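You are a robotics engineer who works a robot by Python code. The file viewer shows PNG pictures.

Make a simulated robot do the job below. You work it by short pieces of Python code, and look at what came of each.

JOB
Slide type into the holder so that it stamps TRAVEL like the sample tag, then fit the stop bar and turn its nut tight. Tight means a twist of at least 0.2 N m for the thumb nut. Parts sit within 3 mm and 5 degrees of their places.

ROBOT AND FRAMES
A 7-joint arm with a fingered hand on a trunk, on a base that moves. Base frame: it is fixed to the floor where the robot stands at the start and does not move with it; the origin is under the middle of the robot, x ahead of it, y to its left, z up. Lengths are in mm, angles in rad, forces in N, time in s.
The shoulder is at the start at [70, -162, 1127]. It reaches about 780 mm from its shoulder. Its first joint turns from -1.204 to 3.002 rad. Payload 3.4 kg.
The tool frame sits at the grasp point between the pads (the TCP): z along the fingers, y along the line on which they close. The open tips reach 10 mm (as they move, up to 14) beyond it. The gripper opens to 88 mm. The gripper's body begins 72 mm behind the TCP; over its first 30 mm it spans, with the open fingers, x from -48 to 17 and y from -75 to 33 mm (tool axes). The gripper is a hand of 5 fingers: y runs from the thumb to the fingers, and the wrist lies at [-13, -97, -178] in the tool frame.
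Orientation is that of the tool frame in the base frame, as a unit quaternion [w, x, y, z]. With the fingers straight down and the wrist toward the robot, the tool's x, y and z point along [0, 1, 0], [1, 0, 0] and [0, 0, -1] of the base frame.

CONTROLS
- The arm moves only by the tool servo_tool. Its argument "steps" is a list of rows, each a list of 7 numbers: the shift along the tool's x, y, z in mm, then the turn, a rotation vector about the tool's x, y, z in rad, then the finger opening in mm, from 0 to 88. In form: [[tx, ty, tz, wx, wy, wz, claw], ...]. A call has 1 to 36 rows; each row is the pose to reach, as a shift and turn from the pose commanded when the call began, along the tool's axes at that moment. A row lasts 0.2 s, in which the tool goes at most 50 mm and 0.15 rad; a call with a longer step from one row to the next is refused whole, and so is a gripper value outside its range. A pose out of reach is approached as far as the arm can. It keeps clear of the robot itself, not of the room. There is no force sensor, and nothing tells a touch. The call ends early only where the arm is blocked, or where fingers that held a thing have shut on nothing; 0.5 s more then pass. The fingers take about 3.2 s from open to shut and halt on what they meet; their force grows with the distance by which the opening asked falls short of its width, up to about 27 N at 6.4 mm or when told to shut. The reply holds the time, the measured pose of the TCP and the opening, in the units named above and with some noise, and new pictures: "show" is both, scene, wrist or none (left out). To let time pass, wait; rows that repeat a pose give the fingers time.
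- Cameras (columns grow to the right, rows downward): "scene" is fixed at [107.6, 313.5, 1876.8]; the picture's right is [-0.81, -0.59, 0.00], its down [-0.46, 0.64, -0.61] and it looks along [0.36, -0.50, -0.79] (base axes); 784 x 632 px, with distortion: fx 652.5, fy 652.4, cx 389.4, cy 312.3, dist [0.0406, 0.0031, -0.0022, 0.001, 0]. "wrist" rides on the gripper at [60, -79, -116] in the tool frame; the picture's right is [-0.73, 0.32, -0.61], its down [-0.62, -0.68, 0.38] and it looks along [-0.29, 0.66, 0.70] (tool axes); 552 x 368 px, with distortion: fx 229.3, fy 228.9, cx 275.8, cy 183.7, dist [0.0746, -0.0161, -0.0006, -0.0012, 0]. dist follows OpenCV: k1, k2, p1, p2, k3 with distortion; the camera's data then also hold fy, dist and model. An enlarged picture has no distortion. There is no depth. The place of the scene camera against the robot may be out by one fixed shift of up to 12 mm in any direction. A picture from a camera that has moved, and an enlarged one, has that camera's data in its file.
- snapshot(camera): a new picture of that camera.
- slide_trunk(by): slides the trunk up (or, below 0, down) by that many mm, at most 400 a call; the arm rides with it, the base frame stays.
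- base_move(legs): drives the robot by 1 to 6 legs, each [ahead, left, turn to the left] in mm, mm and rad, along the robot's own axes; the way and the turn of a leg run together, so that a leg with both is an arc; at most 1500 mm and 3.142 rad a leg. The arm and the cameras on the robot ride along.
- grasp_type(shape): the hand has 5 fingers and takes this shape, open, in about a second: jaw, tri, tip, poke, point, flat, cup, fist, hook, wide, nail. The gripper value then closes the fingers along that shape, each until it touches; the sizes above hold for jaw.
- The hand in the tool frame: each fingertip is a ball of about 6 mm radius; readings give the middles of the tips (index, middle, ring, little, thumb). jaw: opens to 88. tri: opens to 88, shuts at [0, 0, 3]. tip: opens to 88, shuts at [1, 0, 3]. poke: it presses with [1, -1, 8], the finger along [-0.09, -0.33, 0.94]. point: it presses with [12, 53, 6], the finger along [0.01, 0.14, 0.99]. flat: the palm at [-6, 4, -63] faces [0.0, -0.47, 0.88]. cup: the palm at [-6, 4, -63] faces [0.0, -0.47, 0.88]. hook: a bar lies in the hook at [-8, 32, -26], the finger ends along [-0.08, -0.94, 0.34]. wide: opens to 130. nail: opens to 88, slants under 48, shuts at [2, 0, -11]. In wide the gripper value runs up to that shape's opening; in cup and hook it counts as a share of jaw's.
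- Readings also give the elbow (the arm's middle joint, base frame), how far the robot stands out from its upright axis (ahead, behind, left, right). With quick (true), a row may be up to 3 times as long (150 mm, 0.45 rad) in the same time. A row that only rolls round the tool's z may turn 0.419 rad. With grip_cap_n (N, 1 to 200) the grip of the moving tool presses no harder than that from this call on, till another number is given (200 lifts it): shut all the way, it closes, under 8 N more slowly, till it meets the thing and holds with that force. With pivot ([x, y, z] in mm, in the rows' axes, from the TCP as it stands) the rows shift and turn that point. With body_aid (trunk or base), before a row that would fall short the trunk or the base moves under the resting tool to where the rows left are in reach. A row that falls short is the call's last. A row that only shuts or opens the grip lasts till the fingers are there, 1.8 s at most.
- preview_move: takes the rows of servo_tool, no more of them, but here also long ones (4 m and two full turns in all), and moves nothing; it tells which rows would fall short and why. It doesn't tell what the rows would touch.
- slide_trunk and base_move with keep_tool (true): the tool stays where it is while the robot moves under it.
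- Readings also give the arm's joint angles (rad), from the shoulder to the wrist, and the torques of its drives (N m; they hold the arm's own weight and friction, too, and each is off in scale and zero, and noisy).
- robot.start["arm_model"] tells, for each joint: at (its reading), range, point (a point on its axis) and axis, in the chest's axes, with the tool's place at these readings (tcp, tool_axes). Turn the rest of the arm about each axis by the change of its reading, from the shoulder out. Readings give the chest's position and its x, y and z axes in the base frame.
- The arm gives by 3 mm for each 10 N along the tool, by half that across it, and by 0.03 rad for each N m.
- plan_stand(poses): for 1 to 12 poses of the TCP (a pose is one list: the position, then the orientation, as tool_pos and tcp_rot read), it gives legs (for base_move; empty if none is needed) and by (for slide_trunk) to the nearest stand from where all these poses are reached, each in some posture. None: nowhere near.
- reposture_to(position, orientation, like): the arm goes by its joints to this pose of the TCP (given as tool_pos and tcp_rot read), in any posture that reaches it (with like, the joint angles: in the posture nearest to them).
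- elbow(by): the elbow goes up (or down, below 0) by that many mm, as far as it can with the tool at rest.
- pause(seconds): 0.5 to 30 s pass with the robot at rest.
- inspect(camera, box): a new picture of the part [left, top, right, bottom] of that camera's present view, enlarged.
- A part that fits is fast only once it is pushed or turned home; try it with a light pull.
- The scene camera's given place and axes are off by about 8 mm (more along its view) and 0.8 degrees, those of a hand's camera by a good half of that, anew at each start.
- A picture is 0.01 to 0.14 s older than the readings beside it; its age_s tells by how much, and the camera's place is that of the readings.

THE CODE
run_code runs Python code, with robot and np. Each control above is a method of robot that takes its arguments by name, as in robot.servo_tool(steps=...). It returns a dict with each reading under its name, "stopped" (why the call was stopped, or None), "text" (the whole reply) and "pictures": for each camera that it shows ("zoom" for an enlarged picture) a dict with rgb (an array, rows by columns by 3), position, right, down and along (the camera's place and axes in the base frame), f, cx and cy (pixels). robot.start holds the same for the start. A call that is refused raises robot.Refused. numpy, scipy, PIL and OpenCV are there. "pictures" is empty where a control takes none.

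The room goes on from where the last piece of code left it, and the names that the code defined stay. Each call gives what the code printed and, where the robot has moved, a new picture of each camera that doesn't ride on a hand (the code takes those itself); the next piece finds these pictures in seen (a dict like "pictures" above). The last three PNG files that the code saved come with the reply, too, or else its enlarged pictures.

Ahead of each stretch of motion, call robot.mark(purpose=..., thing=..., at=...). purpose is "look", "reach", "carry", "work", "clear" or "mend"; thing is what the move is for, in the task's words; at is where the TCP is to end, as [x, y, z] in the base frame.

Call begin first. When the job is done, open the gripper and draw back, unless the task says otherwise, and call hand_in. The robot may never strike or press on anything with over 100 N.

Request:
begin()

```text
The code runs in /workdir/runs/start0.
time: 0.0
tool_pos: [243.8, 126.7, 1134.6]
tcp_rot: [0.0, 0.707, 0.707, 0.0]
opening: 87.7
shape: jaw
fingertips: [[3.9, 49.4, 1.3], [-8.8, 50.2, 3.5], [-23.1, 50.2, -0.5], [-35.9, 48.1, -16.4], [0.5, -49.8, 1.0]]
joint angles: [2.683, -0.038, -1.473, 2.089, 2.007, -1.415, 2.115]
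joint torques: [3.48, 5.73, 2.61, -3.07, -0.52, -0.21, 0.03]
elbow: [203.1, -121.7, 1402.9]
trunk travel left (down, up): [-613.0, 327.0]
robot x, y, heading: [-1.8, 1.0, 0.002]
stands out: [308.0, 261.0, 261.0, 261.0]
chest position: [13.5, 1.2, 1128.5]
chest axes: [[0.9999, 0.0, -0.0113], [0.0, 1.0, 0.0005], [0.0113, -0.0005, 0.9999]]
at 0 s; pictures: scene
```

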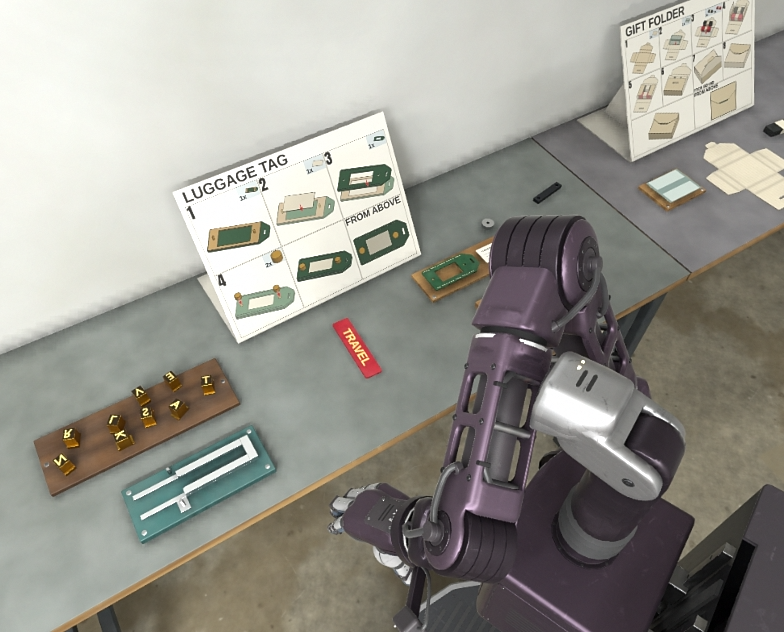

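```python
from PIL import Image
import json
def save(p,name):
    Image.fromarray(np.asarray(p['rgb']).astype('uint8')).save(name)
Z={}
for n,b in dict(holder=[110,410,290,555],tray=[25,345,255,505],parts=[460,165,580,260]).items():
    r=robot.inspect(camera='scene',box=b)
    Z[n]=r['pictures']['zoom']; save(Z[n],n+'.png')
    print({k:(v if k!='rgb' else v.shape) for k,v in Z[n].items()})
print(robot.start.keys())
print(robot.start['arm_model'])
print({k:(v if k!='rgb' else v.shape) for k,v in robot.start['pictures']['scene'].items()})
```

```text
{'position': array([ 107.6,  313.5, 1876.8]), 'right': array([-0.8104, -0.5858,  0.    ]), 'down': array([-0.4626,  0.64  , -0.6136]), 'along': array([ 0.3594, -0.4973, -0.7896]), 'f': 2864.1, 'cx': 1218.6, 'cy': -426.5, 'age_s': 0.106, 'rgb': (636, 784, 3)}
{'position': array([ 107.6,  313.5, 1876.8]), 'right': array([-0.8104, -0.5858,  0.    ]), 'down': array([-0.4626,  0.64  , -0.6136]), 'along': array([ 0.3594, -0.4973, -0.7896]), 'f': 2259.5, 'cx': 1248.0, 'cy': -71.5, 'age_s': 0.106, 'rgb': (636, 784, 3)}
{'position': array([ 107.6,  313.5, 1876.8]), 'right': array([-0.8104, -0.5858,  0.    ]), 'down': array([-0.4626,  0.64  , -0.6136]), 'along': array([ 0.3594, -0.4973, -0.7896]), 'f': 4287.5, 'cx': -462.1, 'cy': 970.7, 'age_s': 0.106, 'rgb': (636, 784, 3)}
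dict_keys(['stopped', 'text', 'time', 'tool_pos', 'tcp_rot', 'opening', 'shape', 'fingertips', 'joint angles', 'joint torques', 'elbow', 'trunk travel left (down, up)', 'robot x, y, heading', 'stands out', 'chest position', 'chest axes', 'pictures', 'arm_model'])
{'at': [2.68187, -0.0384, -1.47253, 2.08846, 2.00643, -1.41616, 2.11482], 'range': [[-1.15192, 2.96706], [-0.40143, 2.56563], [-2.56563, 2.56563], [0.03491, 2.51327], [-2.86234, 2.86234], [-1.41372, 1.41372], [-3.00197, 3.00197]], 'point': [[57.3, -94.6, -0.7], [57.3, -161.1, -0.7], [97.5, -157.5, 82.7], [188.2, -120.8, 277.7], [171.9, -35.2, 263.4], [117.7, 114.8, 185.5], [151.7, 114.7, 142.3]], 'axis': [[0.0, -1.0, 0.0005], [0.9011, -0.0002, -0.4336], [0.4333, 0.0389, 0.9004], [-0.8951, -0.0978, 0.435], [-0.3056, 0.845, -0.4389], [0.672, 0.518, 0.5293], [0.6195, -0.0014, -0.785]], 'slides': [False, False, False, False, False, False, False], 'tcp': [218.5, 127.1, 9.9], 'tool_axes': [[0.0005, 1.0, -0.0014], [0.9998, -0.0005, 0.0223], [0.0223, -0.0014, -0.9998]]}
{'position': array([ 107.6,  313.5, 1876.8]), 'right': array([-0.8104, -0.5858,  0.    ]), 'down': array([-0.4626,  0.64  , -0.6136]), 'along': array([ 0.3594, -0.4973, -0.7896]), 'f': 652.5, 'cx': 389.4, 'cy': 312.3, 'fy': 652.4, 'dist': array([ 0.0406,  0.0031, -0.0022,  0.001 ,  0.    ]), 'model': 'radial', 'age_s': 0.106, 'rgb': (632, 784, 3)}
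at 0 s; pictures: holder.png, tray.png, parts.png
```

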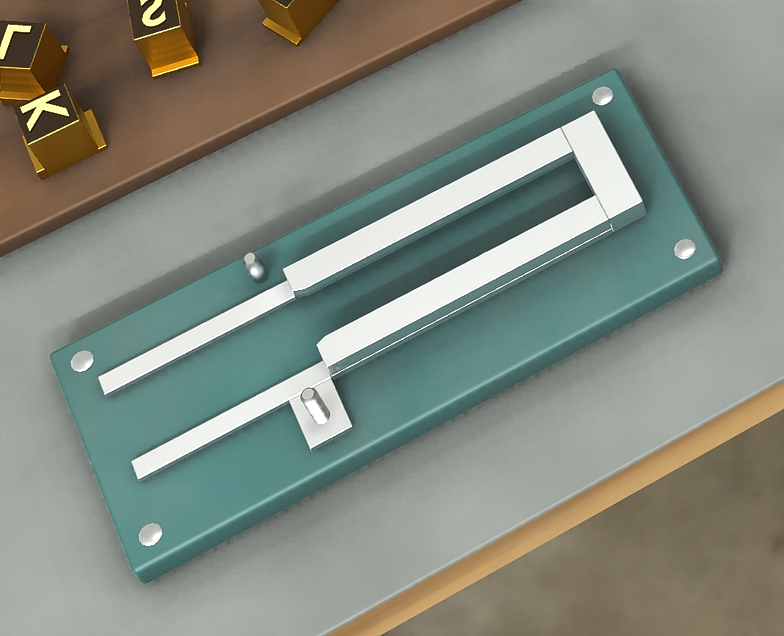

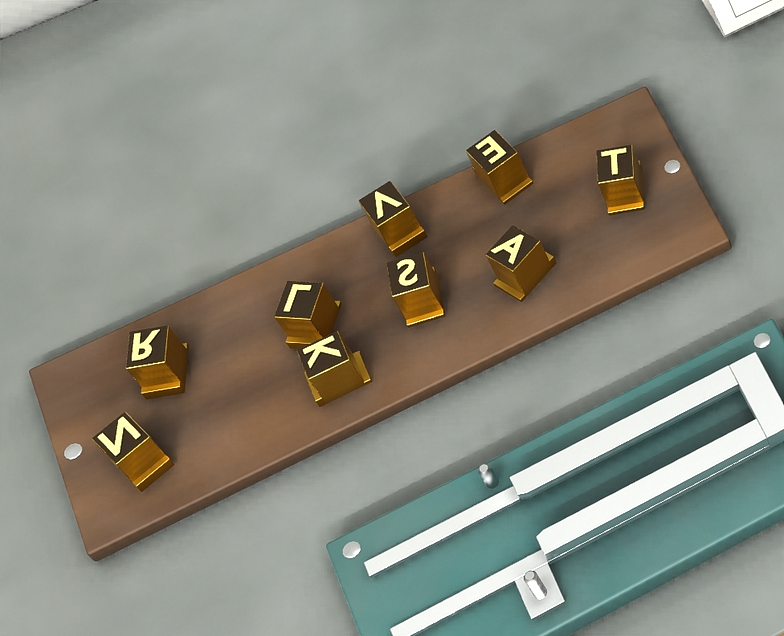

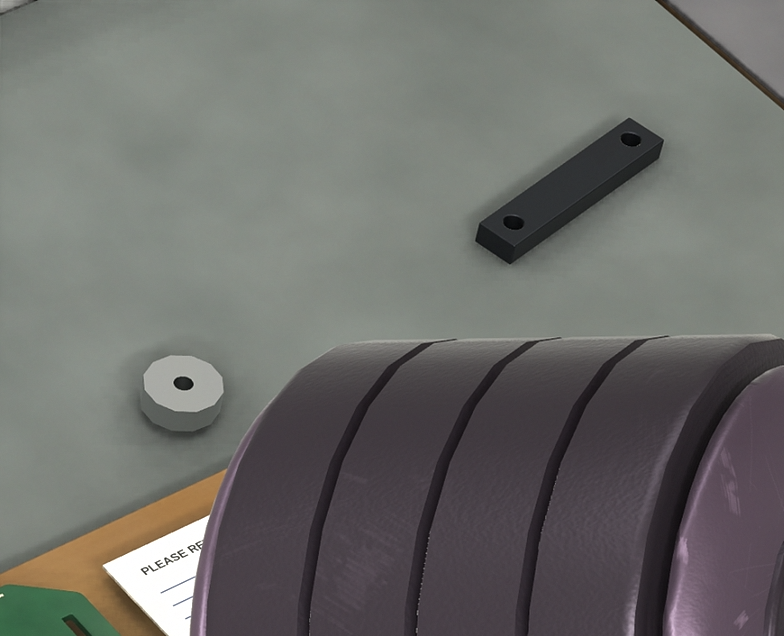

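```python
r=robot.snapshot(camera='wrist'); W0=r['pictures']['wrist']; save(W0,'w0.png')
print({k:(v if k!='rgb' else v.shape) for k,v in W0.items()})
for n,b in dict(tag=[315,305,400,385],h2=[120,450,230,545]).items():
    r=robot.inspect(camera='scene',box=b)
    Z[n]=r['pictures']['zoom']; save(Z[n],n+'.png')
    print({k:(v if k!='rgb' else v.shape) for k,v in Z[n].items()})
```

```text
{'position': array([ 164.9,  184.3, 1251.2]), 'right': array([ 0.3231, -0.7246,  0.6087]), 'down': array([-0.6834, -0.6236, -0.3798]), 'along': array([ 0.6548, -0.2933, -0.6967]), 'f': 229.3, 'cx': 275.8, 'cy': 183.7, 'fy': 228.9, 'dist': array([ 0.0746, -0.0161, -0.0006, -0.0012,  0.    ]), 'model': 'radial', 'age_s': 0.024, 'rgb': (368, 552, 3)}
{'position': array([ 107.6,  313.5, 1876.8]), 'right': array([-0.8104, -0.5858,  0.    ]), 'down': array([-0.4626,  0.64  , -0.6136]), 'along': array([ 0.3594, -0.4973, -0.7896]), 'f': 5185.6, 'cx': 645.4, 'cy': 58.1, 'age_s': 0.106, 'rgb': (636, 784, 3)}
{'position': array([ 107.6,  313.5, 1876.8]), 'right': array([-0.8104, -0.5858,  0.    ]), 'down': array([-0.4626,  0.64  , -0.6136]), 'along': array([ 0.3594, -0.4973, -0.7896]), 'f': 4387.4, 'cx': 1825.3, 'cy': -921.9, 'age_s': 0.106, 'rgb': (636, 784, 3)}
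at 0 s; pictures: w0.png, tag.png, h2.png
```

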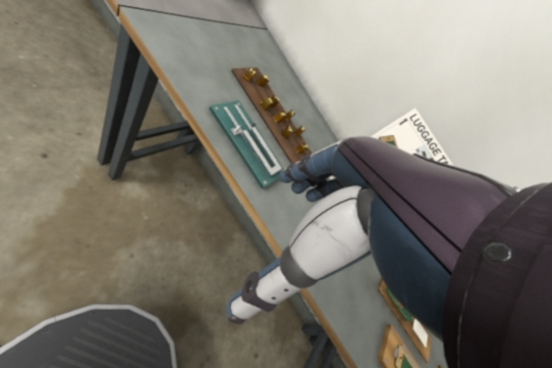

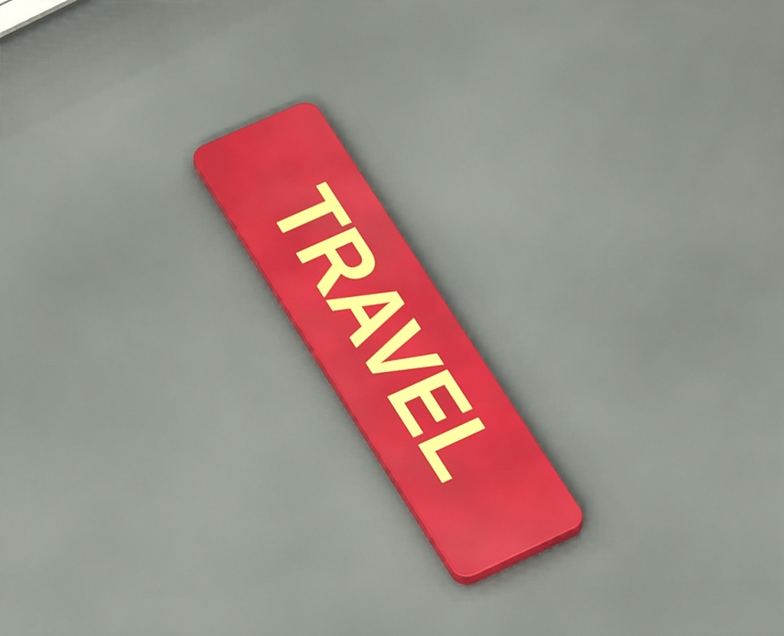

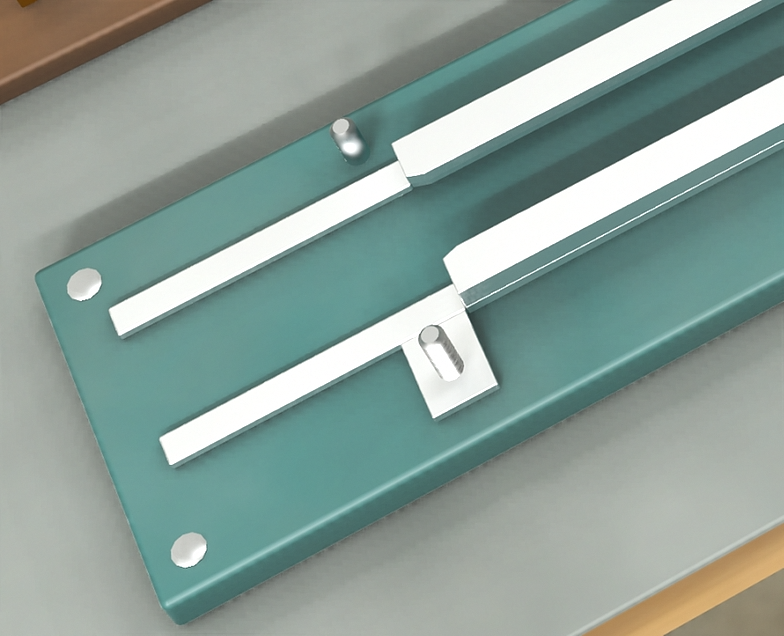

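```python
for n,b in dict(wh=[200,95,295,195],wt=[220,60,320,165]).items():
    r=robot.inspect(camera='wrist',box=b)
    Z[n]=r['pictures']['zoom']; save(Z[n],n+'.png')
    print({k:(v if k!='rgb' else v.shape) for k,v in Z[n].items()})
```

```text
{'position': array([ 164.9,  184.3, 1251.2]), 'right': array([ 0.3231, -0.7246,  0.6087]), 'down': array([-0.6834, -0.6236, -0.3798]), 'along': array([ 0.6548, -0.2933, -0.6967]), 'f': 860.7, 'cx': 380.8, 'cy': 329.6, 'age_s': 0.024, 'rgb': (372, 552, 3)}
{'position': array([ 164.9,  184.3, 1251.2]), 'right': array([ 0.3231, -0.7246,  0.6087]), 'down': array([-0.6834, -0.6236, -0.3798]), 'along': array([ 0.6548, -0.2933, -0.6967]), 'f': 830.4, 'cx': 296.4, 'cy': 439.6, 'age_s': 0.024, 'rgb': (372, 552, 3)}
at 0 s; pictures: wh.png, wt.png
```

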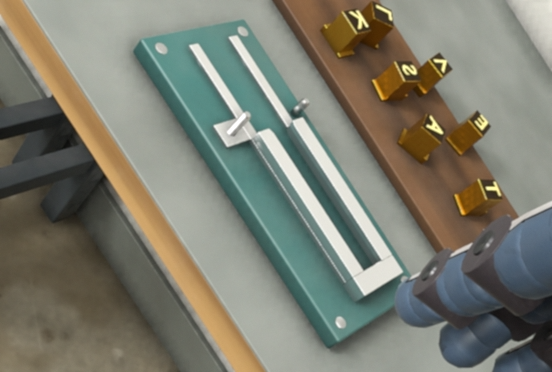

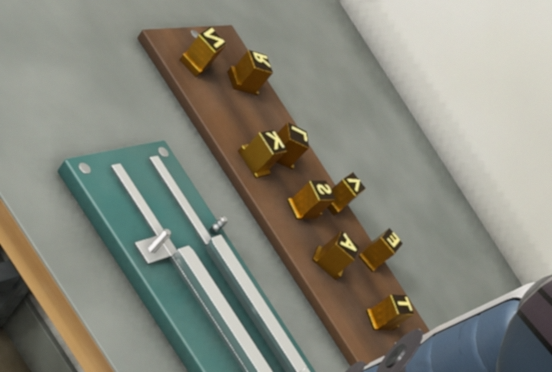

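```python
import cv2
from scipy.spatial.transform import Rotation as Rot
np.set_printoptions(precision=2,suppress=True,linewidth=160)
def camR(p): 
    M=np.array([p['right'],p['down'],p['along']],float).T
    U,_,Vt=np.linalg.svd(M); return U@Vt
def ray(p,uv):
    if 'dist' in p:
        K=np.array([[p['f'],0,p['cx']],[0,p.get('fy',p['f']),p['cy']],[0,0,1.]])
        xy=cv2.undistortPoints(np.array([[uv]],float),K,np.array(p['dist'],float))[0,0]
    else: xy=np.array([(uv[0]-p['cx'])/p['f'],(uv[1]-p['cy'])/p['f']])
    d=camR(p)@np.array([xy[0],xy[1],1.]); return np.array(p['position'],float),d/np.linalg.norm(d)
def onz(p,uv,z):
    o,d=ray(p,uv); return o+d*(z-o[2])/d[2]
def proj(p,X):
    X=np.atleast_2d(np.array(X,float)); c=(X-p['position'])@camR(p)
    if 'dist' in p:
        K=np.array([[p['f'],0,p['cx']],[0,p.get('fy',p['f']),p['cy']],[0,0,1.]])
        return cv2.projectPoints(c,np.zeros(3),np.zeros(3),K,np.array(p['dist'],float))[0][:,0]
    return np.c_[p['f']*c[:,0]/c[:,2]+p['cx'],p['f']*c[:,1]/c[:,2]+p['cy']]
def tri(*obs):
    A=np.zeros((3,3));b=np.zeros(3);rs=[ray(p,uv) for p,uv in obs]
    for o,d in rs:
        P=np.eye(3)-np.outer(d,d);A+=P;b+=P@o
    X=np.linalg.solve(A,b)
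    return X,[round(float(np.linalg.norm(np.cross(X-o,d))),2) for o,d in rs]
H=Z['holder'];WH=Z['wh'];T=Z['tray'];WT=Z['wt']
for n,a,b in [('s nearL',(150,535),(161,48)),('s farL',(82,361),(243,31)),('s nearR',(685,249),(341,323)),('studtop',(308,394),(246,115)),('pintop',(250,258),(307,102))]:
    print(n,tri((H,a),(WH,b)))
for n,a,b in [('T',(615,162),(404,305)),('E',(490,150),(392,241)),('A',(512,247),(347,243)),('V',(384,202),(354,184)),('R',(147,344),(261,62)),('N',(118,436),(213,40)),('screw',(73,451),(194,33))]:
    print(n,tri((T,a),(WT,b)))
```

```text
s nearL (array([653.93, 243.92, 803.56]), [0.76, 0.76])
s farL (array([725.93, 212.4 , 808.09]), [2.06, 2.06])
s nearR (array([569.48,  32.28, 799.  ]), [7.54, 7.54])
studtop (array([635.29, 172.04, 826.82]), [2.59, 2.59])
pintop (array([696.97, 144.72, 823.01]), [4.16, 4.16])
T (array([760.7 , -18.67, 840.83]), [7.81, 7.81])
E (array([823.43,  15.84, 838.29]), [6.63, 6.63])
A (array([768.63,  52.3 , 839.39]), [5.01, 5.01])
V (array([845.13,  73.05, 838.47]), [4.98, 4.98])
R (array([878.69, 202.64, 838.04]), [2.51, 2.51])
N (array([849.49, 243.58, 836.62]), [2.04, 2.04])
screw (array([879.83, 261.51, 809.83]), [0.86, 0.86])
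at 0 s; pictures: none, as the robot has not moved
```

```python
for n,b in dict(t1=[150,360,225,425],t2=[95,380,170,455],t3=[35,415,110,485]).items():
    r=robot.inspect(camera='scene',box=b)
    Z[n]=r['pictures']['zoom']; save(Z[n],n+'.png')
    print({k:(v if k!='rgb' else v.shape) for k,v in Z[n].items() if k in('f','cx','cy')})
S0=robot.start['pictures']['scene']
for n,uv,z in [('edge1',(60,626),790),('edge2',(450,408),790),('edge3',(688,274),790),('nut',(488,222),798),('bar',(547,192),796),('wall1',(0,354),790),('wall2',(533,138),790),('sign1',(240,341),790),('sign2',(420,255),790)]:
    print(n,onz(S0,uv,z))
```

```text
{'f': 6401.5, 'cx': 2366.0, 'cy': -468.2}
{'f': 5553.9, 'cx': 2565.9, 'cy': -574.7}
{'f': 5958.0, 'cx': 3258.5, 'cy': -931.6}
edge1 [653.76 411.21 790.  ]
edge2 [ 374.98 -252.12  790.  ]
edge3 [ 134.95 -838.63  790.  ]
nut [ 568.4  -717.65  798.  ]
bar [ 505.82 -892.    796.  ]
wall1 [1166.5   167.72  790.  ]
wall2 [  636.31 -1064.75   790.  ]
sign1 [ 805.43 -132.51  790.  ]
sign2 [ 642.35 -544.46  790.  ]
at 0 s; pictures: t1.png, t2.png, t3.png
```

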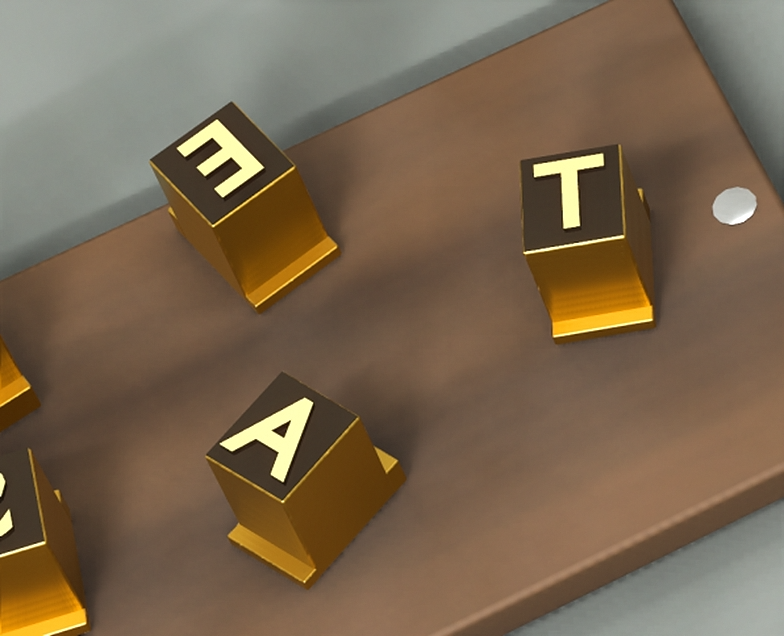

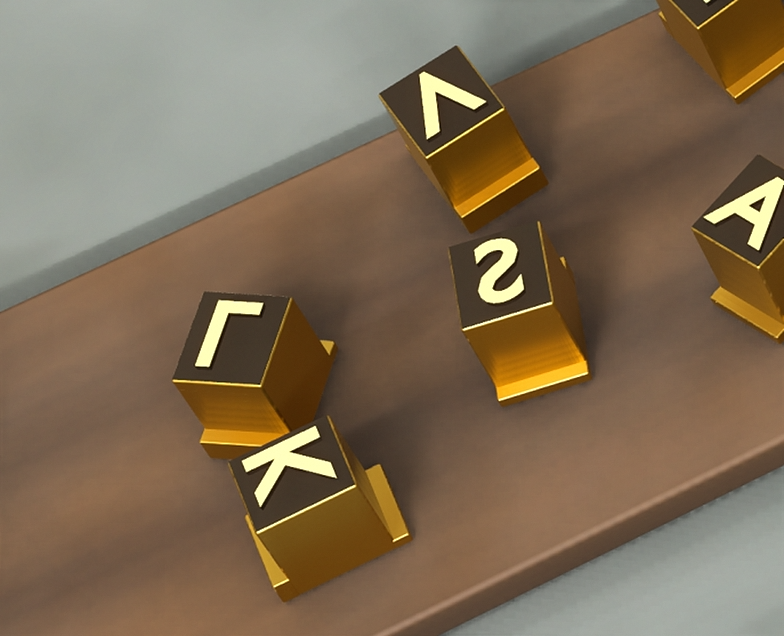

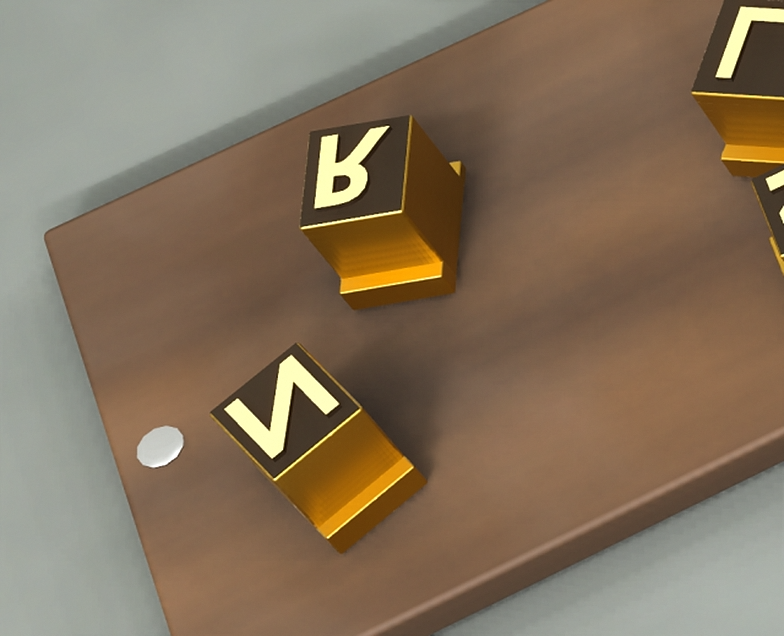

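```python
# top-face corners: order = letter top-left, top-right, bottom-right, bottom-left (as seen with letter upright)
corn={'T':('t1',[(521,160),(620,145),(625,237),(524,253)]),
'E':('t1',[(150,161),(232,102),(296,166),(214,227)]),
'A':('t1',[(282,373),(359,417),(284,502),(206,457)]),
'V':('t2',[(504,109),(427,155),(380,93),(457,46)]),
'L':('t2',[(261,386),(173,381),(204,292),(291,297)]),
'S':('t2',[(449,248),(540,222),(552,303),(463,329)]),
'K':('t2',[(258,532),(229,461),(329,416),(355,486)]),
'R':('t3',[(402,211),(301,228),(311,131),(412,116)]),
'N':('t3',[(360,409),(275,479),(211,412),(297,344)])}
for k,(n,c) in corn.items():
    P=np.array([onz(Z[n],uv,837) for uv in c])
    up=(P[0]+P[1]-P[2]-P[3])/2; rt=(P[1]+P[2]-P[0]-P[3])/2
    print(k,P.mean(0),'len',np.linalg.norm(up).round(1),'w',np.linalg.norm(rt).round(1),'up',np.degrees(np.arctan2(up[1],up[0])).round(1),(np.degrees(np.arctan2(rt[1],rt[0]))+90).round(1))
for n,b in dict(h3=[155,458,215,515],h4=[215,420,280,480]).items():
    r=robot.inspect(camera='scene',box=b)
    Z[n]=r['pictures']['zoom']; save(Z[n],n+'.png')
r=robot.inspect(camera='wrist',box=[215,105,275,145]);Z['wh2']=r['pictures']['zoom']; save(Z['wh2'],'wh2.png')
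```

```text
T [763.38 -11.17 837.  ] len 21.1 w 18.8 up -42.3 -43.5
E [823.13  22.43 837.  ] len 21.1 w 18.7 up -7.9 -7.9
A [769.34  57.04 837.  ] len 20.7 w 18.8 up -84.4 -84.2
V [845.26  78.33 837.  ] len 20.9 w 18.2 up 167.4 165.8
L [836.03 143.15 837.  ] len 21.0 w 18.7 up 123.1 122.2
S [801.88  99.84 837.  ] len 20.7 w 18.7 up -33.8 -34.7
K [801.02 156.46 837.  ] len 20.6 w 18.8 up 66.2 67.0
R [877.24 205.85 837.  ] len 21.0 w 18.8 up 137.4 136.3
N [846.73 245.34 837.  ] len 20.9 w 18.3 up 176.0 175.7
at 0 s; pictures: h3.png, h4.png, wh2.png
```

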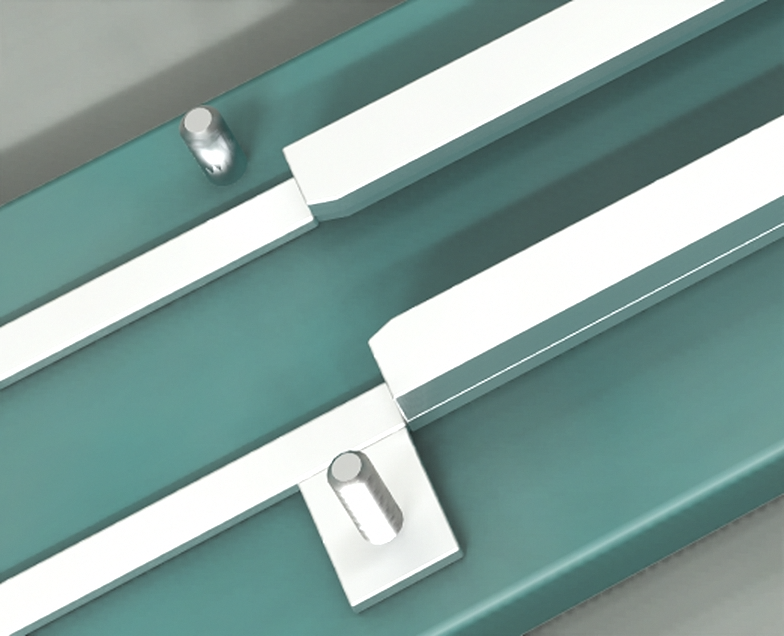

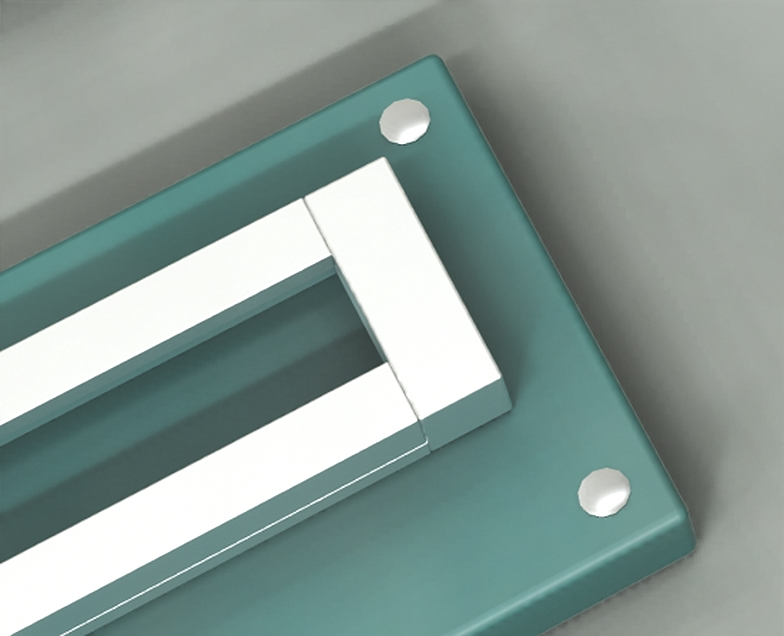

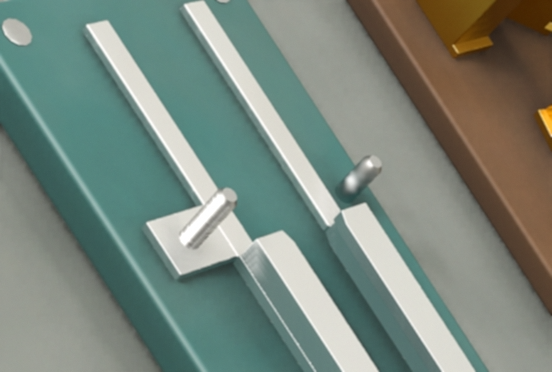

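```python
zf=803.
def vh(p,top,bot,zb):
    B=onz(p,bot,zb); o,d=ray(p,top); t=np.dot(B[:2]-o[:2],d[:2])/np.dot(d[:2],d[:2]); return (o+t*d)[2]-zb
print('end wall h',vh(Z['h4'],(501,377),(512,408),zf),'near slot',vh(Z['h4'],(427,441),(431,452),zf),'far lip thick',vh(Z['h3'],(342,200),(350,214),zf+7),'pad',vh(Z['h3'],(353,606),(358,613),zf))
print('block h',vh(Z['t1'],(284,502),(309,588),808),vh(Z['t2'],(258,532),(293,596),808),'thick fl',vh(Z['t3'],(442,276),(455,293),808)) 
p=Z['h2']
pts={'railN_end_in':(p,(159,437),zf+2.5),'railN_end_out':(p,(170,463),zf+2.5),'railF_end_in':(p,(119,335),zf+2.5),'railF_end_out':(p,(108,310),zf+2.5),
'railN_in':(Z['h3'],(384,383),zf+2.5),'railF_in':(Z['h3'],(314,219),zf+2.5),'railF_out':(Z['h3'],(293,177),zf+2.5),
'lipF_out':(Z['h3'],(283,149),zf+12),'lipF_c':(Z['h3'],(309,205),zf+12),'lipF_in':(Z['h3'],(342,200),zf+12),
'lipN_out':(Z['h3'],(396,400),zf+12),'lipN_c':(Z['h3'],(369,342),zf+12),'lipN_in':(Z['h3'],(392,317),zf+12),
'endF_in':(Z['h4'],(333,256),zf+12),'endN_in':(Z['h4'],(388,362),zf+12),'endF_out':(Z['h4'],(303,198),zf+12),'endN_out':(Z['h4'],(420,420),zf+12),
'stud':(Z['h3'],(346,466),zf+24),'pin':(Z['h3'],(198,121),zf+16),'studb':(Z['h3'],(380,525),zf+2.5),'pinb':(Z['h3'],(223,166),zf)}
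P={k:onz(*v) for k,v in pts.items()}
O=(P['endF_in']+P['endN_in'])/2; E=(P['railN_end_in']+P['railF_end_in'])/2
bh=(E-O)[:2];bh/=np.linalg.norm(bh);ah=np.array([bh[1],-bh[0]]);print(O,np.degrees(np.arctan2(ah[1],ah[0])))
for k,v in P.items(): print(k,round((v-O)[:2]@ah,1),round((v-O)[:2]@bh,1))
pp=Z['parts']
h1=onz(pp,(513,222),798);h2=onz(pp,(630,139),798);print(h1,h2,np.linalg.norm(h1-h2))
c=[onz(pp,u,798) for u in [(479,224),(629,118),(663,141),(514,247)]];print([np.linalg.norm(c[i]-c[i-1]) for i in range(4)],vh(pp,(514,247),(511,264),790))
print('nut',onz(pp,(183,383),798),np.linalg.norm(onz(pp,(144,383),798)-onz(pp,(223,385),798)),vh(pp,(180,412),(177,432),790))
print('flange span',np.linalg.norm(onz(Z['t2'],(275,587),811)-onz(Z['t2'],(408,535),811)))
```

```text
end wall h 11.733183513997801 near slot 4.18936075861825 far lip thick 5.12186403651549 pad 2.8820957440857455
block h 29.60004318502297 27.077952027008223 thick fl 7.1472342358590595
[618.86  43.42 815.  ] -22.84214851359453
railN_end_in -15.5 195.7
railN_end_out -23.3 195.4
railF_end_in 15.5 195.9
railF_end_out 23.4 196.2
railN_in -15.5 119.0
railF_in 15.4 118.8
railF_out 23.8 119.2
lipF_out 23.7 118.3
lipF_c 12.8 118.1
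lipF_in 10.9 113.4
lipN_out -24.0 117.8
lipN_c -13.1 118.0
lipN_in -11.1 113.6
endF_in 11.3 0.0
endN_in -11.3 -0.0
endF_out 23.8 0.1
endN_out -23.6 -0.3
stud -36.2 127.0
pin 32.7 127.7
studb -36.6 127.5
pinb 32.6 128.1
[ 512.08 -859.8   798.  ] [ 498.07 -926.23  798.  ] 67.88967432223768
[np.float64(16.65698384099725), np.float64(87.02432526648705), np.float64(16.797830517757387), np.float64(86.31902265264038)] 8.277131704991689
nut [ 567.69 -715.79  798.  ] 28.093419567928954 9.909105155594261
flange span 27.66075257566305
at 0 s; pictures: none, as the robot has not moved
```

```python
from scipy.optimize import least_squares
AM=robot.start['arm_model']
q0=np.array(AM['at']);QR=np.array(AM['range']);PT=np.array(AM['point']);AX=np.array(AM['axis']);AX/=np.linalg.norm(AX,axis=1)[:,None]
TCP0=np.array(AM['tcp']);R0=np.array(AM['tool_axes']).T
def rod(a,t):
    K=np.array([[0,-a[2],a[1]],[a[2],0,-a[0]],[-a[1],a[0],0]]);return np.eye(3)+np.sin(t)*K+(1-np.cos(t))*K@K
def fk(q,full=False):
    R=np.eye(3);t=np.zeros(3);ps=[];axs=[]
    for i in range(7):
        ps.append(R@PT[i]+t);axs.append(R@AX[i])
        Ri=rod(AX[i],q[i]-q0[i]); t=t+R@(PT[i]-Ri@PT[i]); R=R@Ri
    if full: return R@TCP0+t,R@R0,np.array(ps),np.array(axs)
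    return R@TCP0+t,R@R0
def Rdown(psi,tx=0,ty=0):
    psi=np.radians(psi);y=np.array([np.cos(psi),np.sin(psi),0]);z=np.array([0,0,-1.]);x=np.cross(y,z)
    return np.array([x,y,z]).T@Rot.from_rotvec([np.radians(tx),0,0]).as_matrix()@Rot.from_rotvec([0,np.radians(ty),0]).as_matrix()
def ik(p,R,qi,margin=0.03,it=80):
    q=np.clip(np.array(qi,float),QR[:,0]+margin,QR[:,1]-margin)
    for k in range(it):
        pp,RR,ps,axs=fk(q,True)
        e=np.r_[p-pp,200*Rot.from_matrix(R@RR.T).as_rotvec()]
        if np.linalg.norm(e)<0.3: break
        J=np.r_[np.cross(axs,pp-ps).T,200*axs.T]
        act=np.ones(7,bool)
        for _ in range(3):
            Ja=J*act; dq=Ja.T@np.linalg.solve(Ja@Ja.T+100*np.eye(6),e)
            bad=((q<=QR[:,0]+margin+1e-6)&(dq<0))|((q>=QR[:,1]-margin-1e-6)&(dq>0))
            if not (bad&act).any(): break
            act&=~bad
        m=np.abs(dq).max()
        if m>0.3:dq*=0.3/m
        q=np.clip(q+dq,QR[:,0]+margin,QR[:,1]-margin)
    return q,np.linalg.norm(e)
pp,RR,ps,axs=fk(np.zeros(7),True);print(ps,axs,pp,RR,sep='\n')
print(robot.start['text'])
```

```text
[[  57.3   -94.6    -0.7 ]
 [  57.29 -161.1    -0.64]
 [  58.27 -161.14  -93.28]
 [  89.14 -161.28 -309.26]
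 [  61.59 -161.32 -393.16]
 [  63.53 -161.43 -570.65]
 [  64.16 -161.38 -625.62]]
[[ 0.   -1.    0.  ]
 [-1.    0.   -0.01]
 [ 0.01 -0.   -1.  ]
 [ 0.   -1.    0.  ]
 [ 0.01 -0.   -1.  ]
 [ 0.   -1.    0.  ]
 [ 0.01 -0.   -1.  ]]
[  36.19 -148.83 -771.24]
[[-0.    0.81 -0.59]
 [ 1.   -0.   -0.  ]
 [-0.   -0.59 -0.81]]
time: 0.0
tool_pos: [243.8, 126.7, 1134.6]
tcp_rot: [0.0, 0.707, 0.707, 0.0]
opening: 87.7
shape: jaw
fingertips: [[3.9, 49.4, 1.3], [-8.8, 50.2, 3.5], [-23.1, 50.2, -0.5], [-35.9, 48.1, -16.4], [0.5, -49.8, 1.0]]
joint angles: [2.683, -0.038, -1.473, 2.089, 2.007, -1.415, 2.115]
joint torques: [3.48, 5.73, 2.61, -3.07, -0.52, -0.21, 0.03]
elbow: [203.1, -121.7, 1402.9]
trunk travel left (down, up): [-613.0, 327.0]
robot x, y, heading: [-1.8, 1.0, 0.002]
stands out: [308.0, 261.0, 261.0, 261.0]
chest position: [13.5, 1.2, 1128.5]
chest axes: [[0.9999, 0.0, -0.0113], [0.0, 1.0, 0.0005], [0.0113, -0.0005, 0.9999]]
at 0 s; pictures: none, as the robot has not moved
```

```python
TH=np.radians(-22.8);A_=np.array([np.cos(TH),np.sin(TH),0]);B_=np.array([-np.sin(TH),np.cos(TH),0]);Z_=np.array([0,0,1.])
def Rz(t): return rod(Z_,t)
# analytic-ish family: sample elbow swivel
SH=np.array([57.3,-161.1,-0.7])
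def sols(p,R,n=10,seed=0):
    rng=np.random.default_rng(seed);out=[]
    for i in range(n):
        qi=np.array([rng.uniform(0,2),rng.uniform(0,1.5),rng.uniform(-1.5,1.0),rng.uniform(.5,2),rng.uniform(-2,2),rng.uniform(-1,1),rng.uniform(-2.5,2.5)])
        q,e=ik(p,R,qi,it=50)
        if e<1: out.append(q)
    return out
def marg(q): return np.min(np.minimum(q-QR[:,0],QR[:,1]-q))
import time;t=time.time()
for dz in (-300,-400):
  for (da,db) in [(321,40),(510,0)]:
    print('dz',dz,'da',da)
    for psi in range(-180,180,30):
        s=sols(SH+np.array([da,db,dz]),Rdown(psi),8)
        s.sort(key=lambda q:-marg(q))
        print(psi,len(s),*( [s[0],round(marg(s[0]),2)] if s else []))
print(time.time()-t)
```

```text
dz -300 da 321
-180 2 [ 1.85  0.33 -2.52  1.6  -0.65  1.21  0.65] 0.05
-150 1 [ 1.87  0.2  -2.54  1.66 -0.83  1.27  0.38] 0.03
-120 1 [ 1.9   0.14 -2.51  1.8   2.02 -1.29 -2.94] 0.06
-90 0
-60 1 [ 1.88  0.23 -2.45  2.2  -1.91  1.38 -0.11] 0.03
-30 2 [ 1.87  0.36 -2.51  2.36 -2.35  1.37 -0.41] 0.05
0 2 [ 1.44  0.88 -2.02  2.43 -2.7   1.38 -1.35] 0.03
30 4 [ 0.45  0.94 -0.79  2.36 -2.48  1.26 -2.55] 0.15
60 8 [ 1.48  1.09 -1.97  2.2   1.12 -0.58  0.21] 0.32
90 4 [ 0.57  0.87 -0.71  1.99 -1.65  1.32  2.36] 0.09
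120 3 [ 1.89  0.65 -2.53  1.8  -0.47  0.73  1.28] 0.03
150 2 [ 1.6   0.68 -2.07  1.66 -0.89  1.24  1.22] 0.17
dz -300 da 510
-180 0
-150 0
-120 0
-90 2 [ 1.7   0.12 -2.46  1.06 -1.42  1.38 -0.7 ] 0.03
-60 3 [ 1.66  0.36 -2.21  1.4  -1.94  1.34 -0.91] 0.07
-30 4 [ 1.41  0.63 -1.77  1.6  -2.38  1.32 -1.43] 0.09
0 4 [ 0.97  0.72 -1.11  1.65 -2.49  1.2  -2.25] 0.21
30 6 [ 1.36  0.82 -1.69  1.52  1.24 -0.67  0.32] 0.74
60 5 [ 0.98  0.67 -0.94  1.25 -1.67  1.13  2.44] 0.29
90 4 [ 1.19  0.53 -1.19  0.82 -1.29  1.36  1.72] 0.06
120 0
150 0
dz -400 da 321
-180 2 [ 1.55  0.3  -2.47  1.38 -0.77  1.15  0.62] 0.1
-150 1 [ 1.59  0.16 -2.54  1.44 -0.96  1.2   0.38] 0.03
-120 2 [ 1.52  0.2  -2.37  1.59  1.73 -1.38 -2.87] 0.04
-90 0
-60 0
-30 6 [-0.18 -0.35 -0.04  2.13 -0.6  -1.33  0.35] 0.05
0 2 [-0.17 -0.31  0.12  2.18 -0.13 -1.34 -0.28] 0.08
30 6 [ 0.16  0.8  -0.71  2.12 -2.67  1.05 -2.74] 0.19
60 7 [ 1.1   1.   -1.84  1.98  0.91 -0.46  0.19] 0.54
90 5 [ 0.4   0.77 -0.73  1.78 -1.77  1.21  2.14] 0.21
120 4 [ 0.78  0.76 -1.18  1.59 -1.46  1.29  1.65] 0.12
150 2 [ 1.37  0.58 -2.09  1.44 -0.95  1.14  1.08] 0.28
dz -400 da 510
-180 0
-150 0
-120 0
-90 2 [ 1.35  0.08 -2.25  0.73  1.45 -1.38  2.38] 0.03
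-60 6 [ 0.59 -0.34  0.28  1.16 -0.96 -1.31  0.98] 0.06
-30 6 [ 1.16  0.54 -1.71  1.38  0.57 -1.18  1.73] 0.23
0 6 [ 1.2   0.66 -1.8   1.43 -2.52  0.77 -1.84] 0.34
30 8 [ 1.11  0.71 -1.61  1.3   1.17 -0.52  0.23] 0.89
60 5 [ 0.85  0.54 -0.91  0.98 -1.67  0.99  2.19] 0.42
90 0
120 0
150 0
4.0700860023498535
at 0 s; pictures: none, as the robot has not moved
```

```python
WT0=None
pp,RR,ps,axs=fk(np.zeros(7),True);WRT=RR.T@(ps[5]-pp);R7=RR.copy();print(WRT)
# idealised closed-form IK on branch q6<0, swept over swivel
L1=np.array([27.5,0,-308.9]);L2=np.array([-28.5,0,-261.1])
def Ry(t): return rod(np.array([0,-1.,0]),t)
def Rx_(t): return rod(np.array([-1.,0,0]),t)
def Rd(t): return rod(np.array([0,0,-1.]),t)
q4s=np.linspace(0.25,2.6,300);ds=np.array([np.linalg.norm(L1+Ry(q)@L2) for q in q4s])
def aik(p,R,n=48):
    w=p+R@WRT-SH;d=np.linalg.norm(w)
    if d>ds.max() or d<ds.min(): return np.zeros((0,7))
    q4=np.interp(d,ds[::-1],q4s[::-1]);v=L1+Ry(q4)@L2;v/=np.linalg.norm(v);u=w/d
    c=np.cross(v,u);Ra=rod(c/np.linalg.norm(c),np.arccos(np.clip(v@u,-1,1)))
    Rs=Rot.from_rotvec(np.outer(np.linspace(-np.pi,np.pi,n,endpoint=False),u)).as_matrix()@Ra
    e=-Rot.from_matrix(Rs).as_euler('YXZ')
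    Rw=np.transpose(Rs@Ry(q4),(0,2,1))@R@R7.T
    f=-Rot.from_matrix(Rw).as_euler('ZYZ')
    return np.c_[e,np.full(n,q4),f]
def best(p,R):
    Q=aik(p,R,72)
    if len(Q)==0: return -1,None
    m=np.min(np.minimum(Q-QR[:,0],QR[:,1]-Q),axis=1);i=m.argmax();return m[i],Q[i]
m,q=best(SH+np.array([400,0,-400]),Rdown(0));print(m,q,fk(q)[0]-SH)
poses={'T':(708,286,-20),'E':(750,340,15),'A':(687,351,-61.5),'V':(749,400,9.4),'L':(715,456,-34.6),'R':(729,530,-20.4),'bay0':(553,430,0),'end0':(553,290,0),'bay180':(553,430,180),'end180':(553,310,180)}
res=[]
for h in (-20,0,22.8):
  for ac in (100,130,160):
    for bs in (330,400,470):
      for zs in (1180,1240,1300):
        Rh=Rz(np.radians(h)); sh=Rh@np.array([70,-162,0]); s=np.array([ac+sh[0],bs,zs])
        ms=[best(SH+Rh.T@(np.array([a,b,830])-s),Rdown(ps_-h))[0] for a,b,ps_ in poses.values()]
        res.append((min(ms),h,ac,bs,zs,np.array(ms)))
res.sort(key=lambda r:-r[0])
print(list(poses))
for r in res[:15]: print(r)
```

```text
[ -12.69  -96.93 -177.74]
0.4619484758069361 [ 1.32  0.82 -2.1   1.91  0.34 -0.95  1.73] [ 402.97    0.34 -397.21]
['T', 'E', 'A', 'V', 'L', 'R', 'bay0', 'end0', 'bay180', 'end180']
(np.float64(0.2555473889117994), 22.8, 130, 400, 1300, array([0.69, 1.07, 0.26, 0.9 , 0.33, 0.41, 0.32, 0.59, 0.28, 0.26]))
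(np.float64(0.25144422570262615), 22.8, 160, 470, 1300, array([0.82, 1.17, 0.3 , 0.99, 0.33, 0.39, 0.44, 0.63, 0.32, 0.25]))
(np.float64(0.23192126591270412), 22.8, 160, 470, 1240, array([0.73, 1.06, 0.24, 0.87, 0.24, 0.32, 0.23, 0.41, 0.24, 0.26]))
(np.float64(0.22424372078949872), 22.8, 130, 330, 1300, array([0.54, 0.94, 0.22, 0.8 , 0.32, 0.39, 0.28, 0.45, 0.29, 0.29]))
(np.float64(0.21799582593648759), 22.8, 130, 470, 1300, array([0.88, 0.99, 0.35, 1.02, 0.4 , 0.46, 0.45, 0.73, 0.26, 0.22]))
(np.float64(0.2139196139176991), 22.8, 100, 330, 1300, array([0.62, 0.99, 0.25, 0.86, 0.37, 0.49, 0.28, 0.49, 0.23, 0.21]))
(np.float64(0.20887787945253256), 22.8, 160, 400, 1300, array([0.63, 1.05, 0.21, 0.84, 0.29, 0.35, 0.34, 0.52, 0.34, 0.29]))
(np.float64(0.2068170947311685), 22.8, 130, 470, 1240, array([0.77, 1.08, 0.27, 0.92, 0.31, 0.36, 0.31, 0.47, 0.21, 0.23]))
(np.float64(0.1985652543154275), 22.8, 160, 330, 1300, array([0.49, 0.9 , 0.2 , 0.71, 0.25, 0.34, 0.3 , 0.44, 0.34, 0.32]))
(np.float64(0.19532143953213188), 0, 160, 330, 1300, array([0.56, 0.92, 0.23, 0.81, 0.33, 0.34, 0.3 , 0.49, 0.2 , 0.2 ]))
(np.float64(0.1918823057344572), 22.8, 100, 400, 1240, array([0.63, 0.97, 0.23, 0.84, 0.31, 0.38, 0.25, 0.47, 0.2 , 0.19]))
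(np.float64(0.1880627006879821), 0, 160, 400, 1300, array([0.69, 0.96, 0.25, 0.88, 0.35, 0.44, 0.31, 0.66, 0.19, 0.19]))
(np.float64(0.18571614984867968), 0, 160, 470, 1300, array([0.84, 0.78, 0.35, 0.97, 0.43, 0.49, 0.49, 0.8 , 0.2 , 0.19]))
(np.float64(0.17900158881249495), 22.8, 100, 470, 1240, array([0.79, 1.03, 0.31, 0.93, 0.38, 0.44, 0.39, 0.5 , 0.18, 0.18]))
(np.float64(0.17549046840079985), 22.8, 100, 400, 1300, array([0.74, 0.94, 0.32, 0.96, 0.41, 0.5 , 0.32, 0.67, 0.24, 0.18]))
at 0 s; pictures: none, as the robot has not moved
```

```python
def overlay(p,polys,name,scale=1,dots=()):
    im=np.ascontiguousarray(np.asarray(p['rgb']).astype('uint8'))
    im=cv2.resize(im,None,fx=scale,fy=scale,interpolation=cv2.INTER_CUBIC) if scale!=1 else im.copy()
    for P in polys:
        uv=((proj(p,P)+.5)*scale-.5)*16
        if np.abs(uv).max()<1e6: cv2.polylines(im,[uv.astype(np.int32)],False,(255,0,0),1,cv2.LINE_AA,4)
    for P in dots:
        uv=((proj(p,P)[0]+.5)*scale-.5)*16
        if np.abs(uv).max()<1e6: cv2.circle(im,tuple(int(x) for x in uv),40,(255,0,255),1,cv2.LINE_AA,4)
    Image.fromarray(im).save(name)
t=np.linspace(0,2*np.pi,60)
overlay(W0,[np.c_[331+261*np.cos(t),438+261*np.sin(t),0*t],np.c_[261*np.cos(t),261*np.sin(t),0*t+250][:20]],'o.png',2)
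```

```text
at 0 s; pictures: o.png
```

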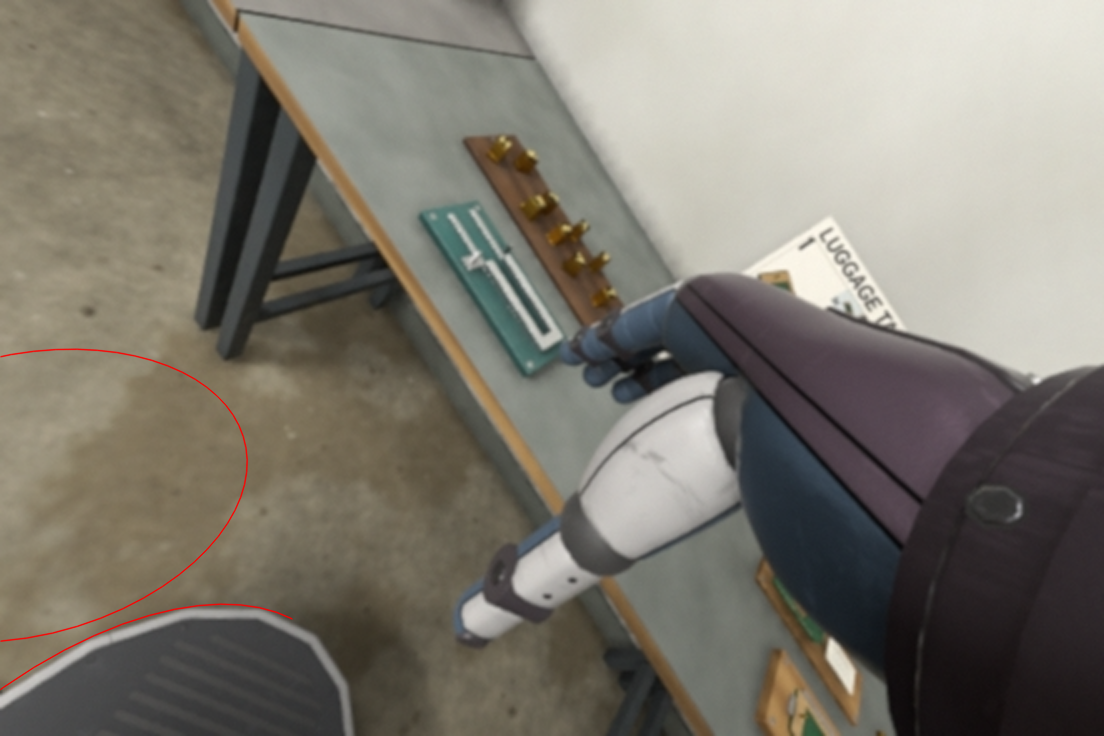

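```python
LOG=[]
def show(r):
    print({k:r[k] for k in ('stopped','time','tool_pos','tcp_rot','opening','joint angles','robot x, y, heading','chest position','elbow') if k in r})
robot.mark(purpose='reach',thing='type T',at=[763,-11,828])
r=robot.base_move(legs=[[332,437,0]]);show(r);LOG.append(r)
print({k:(v if k!='rgb' else v.shape) for k,v in r['pictures']['scene'].items()})
S1=r['pictures']['scene']
r=robot.slide_trunk(by=165);show(r);LOG.append(r)
r=robot.snapshot(camera='wrist');print(r.keys());W1=r['pictures']['wrist'];save(W1,'w.png')
```

```text
{'stopped': None, 'time': 3.5, 'tool_pos': [577.4, 564.3, 1134.1], 'tcp_rot': [0.0, 0.708, 0.706, -0.001], 'opening': 87.7, 'joint angles': [2.667, -0.052, -1.491, 2.063, 1.995, -1.415, 2.096], 'robot x, y, heading': [333.6, 439.5, 0.005], 'chest position': [340.6, 433.2, 1126.9], 'elbow': [540.7, 318.7, 1399.5]}
{'position': array([ 107.6,  313.5, 1876.8]), 'right': array([-0.81, -0.59,  0.  ]), 'down': array([-0.46,  0.64, -0.61]), 'along': array([ 0.36, -0.5 , -0.79]), 'f': 652.5, 'cx': 389.4, 'cy': 312.3, 'fy': 652.4, 'dist': array([ 0.04,  0.  , -0.  ,  0.  ,  0.  ]), 'model': 'radial', 'age_s': 0.079, 'rgb': (632, 784, 3)}
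{'stopped': None, 'time': 6.1, 'tool_pos': [577.7, 563.0, 1298.0], 'tcp_rot': [0.0, 0.707, 0.707, -0.001], 'opening': 87.7, 'joint angles': [2.669, -0.056, -1.489, 2.063, 1.997, -1.414, 2.098], 'robot x, y, heading': [333.5, 439.6, 0.005], 'chest position': [340.1, 431.7, 1293.0], 'elbow': [539.5, 323.9, 1564.8]}
dict_keys(['stopped', 'text', 'taken', 'pictures'])
at 6 s; pictures: scene, w.png
```

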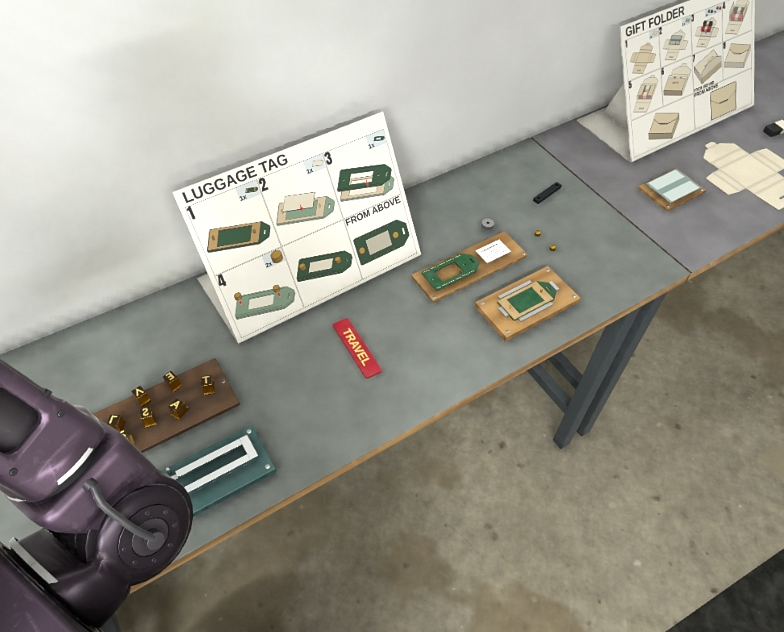

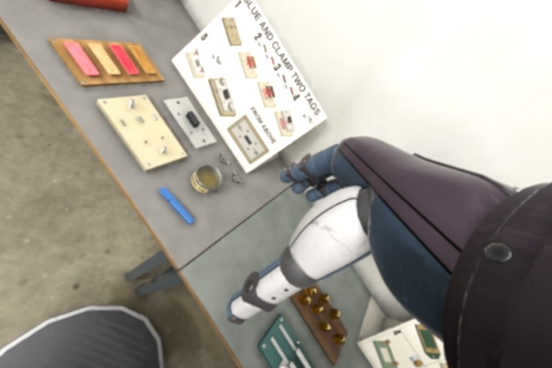

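```python
r=robot.grasp_type(shape='tri');show(r);print(r['fingertips'],r['chest axes']);LOG.append(r)
def q2R(q): return Rot.from_quat([q[1],q[2],q[3],q[0]]).as_matrix()
def R2q(R): q=Rot.from_matrix(R).as_quat(); return [float(q[3]),float(q[0]),float(q[1]),float(q[2])]
def chest(r): return np.array(r['chest position']),np.array(r['chest axes']).T
def bestw(p,R):
    c,C=chest(LOG[-1]);return best(C.T@(np.array(p)-c),C.T@R)
for p,psi in [((640,150,920),-23),((763,-11,870),-43),((763,-11,828),-43),((677,180,825),-23),((677,180,825),157)]:
    print(bestw(p,Rdown(psi)))
for n,b in dict(nut=[465,200,515,245],bar=[522,172,572,212],right=[400,160,640,350]).items():
    r=robot.inspect(camera='scene',box=b)
    Z[n]=r['pictures']['zoom']; save(Z[n],n+'.png')
```

```text
{'stopped': None, 'time': 7.0, 'tool_pos': [577.5, 563.2, 1298.5], 'tcp_rot': [0.0, 0.708, 0.706, -0.001], 'opening': 86.6, 'joint angles': [2.669, -0.056, -1.489, 2.061, 1.997, -1.415, 2.098], 'robot x, y, heading': [333.5, 439.6, 0.005], 'chest position': [340.0, 431.7, 1293.0], 'elbow': [539.5, 323.9, 1564.8]}
[[7.8, 49.3, 2.5], [-7.1, 50.1, 3.4], [-21.1, -6.5, -42.0], [-31.7, -7.2, -46.4], [0.5, -49.8, 1.0]] [[1.0, -0.0022, -0.0056], [0.0022, 1.0, 0.0061], [0.0056, -0.0061, 1.0]]
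(np.float64(0.10906275899085571), array([ 1.42,  1.33, -2.41,  2.4 ,  0.03, -1.23,  2.06]))
(np.float64(0.6142813842202813), array([ 1.15,  1.25, -1.93,  1.6 ,  0.46, -0.8 ,  1.85]))
(np.float64(0.6783880953276215), array([ 0.99,  1.16, -1.84,  1.46,  0.39, -0.74,  1.92]))
(np.float64(0.30801832824911424), array([-0.3 , -0.04,  0.28,  2.04, -0.05, -1.11,  0.14]))
(np.float64(0.2883111075842213), array([ 1.28,  0.75, -2.23,  1.31,  2.15, -1.13, -2.48]))
at 7 s; pictures: scene, nut.png, bar.png, right.png
```

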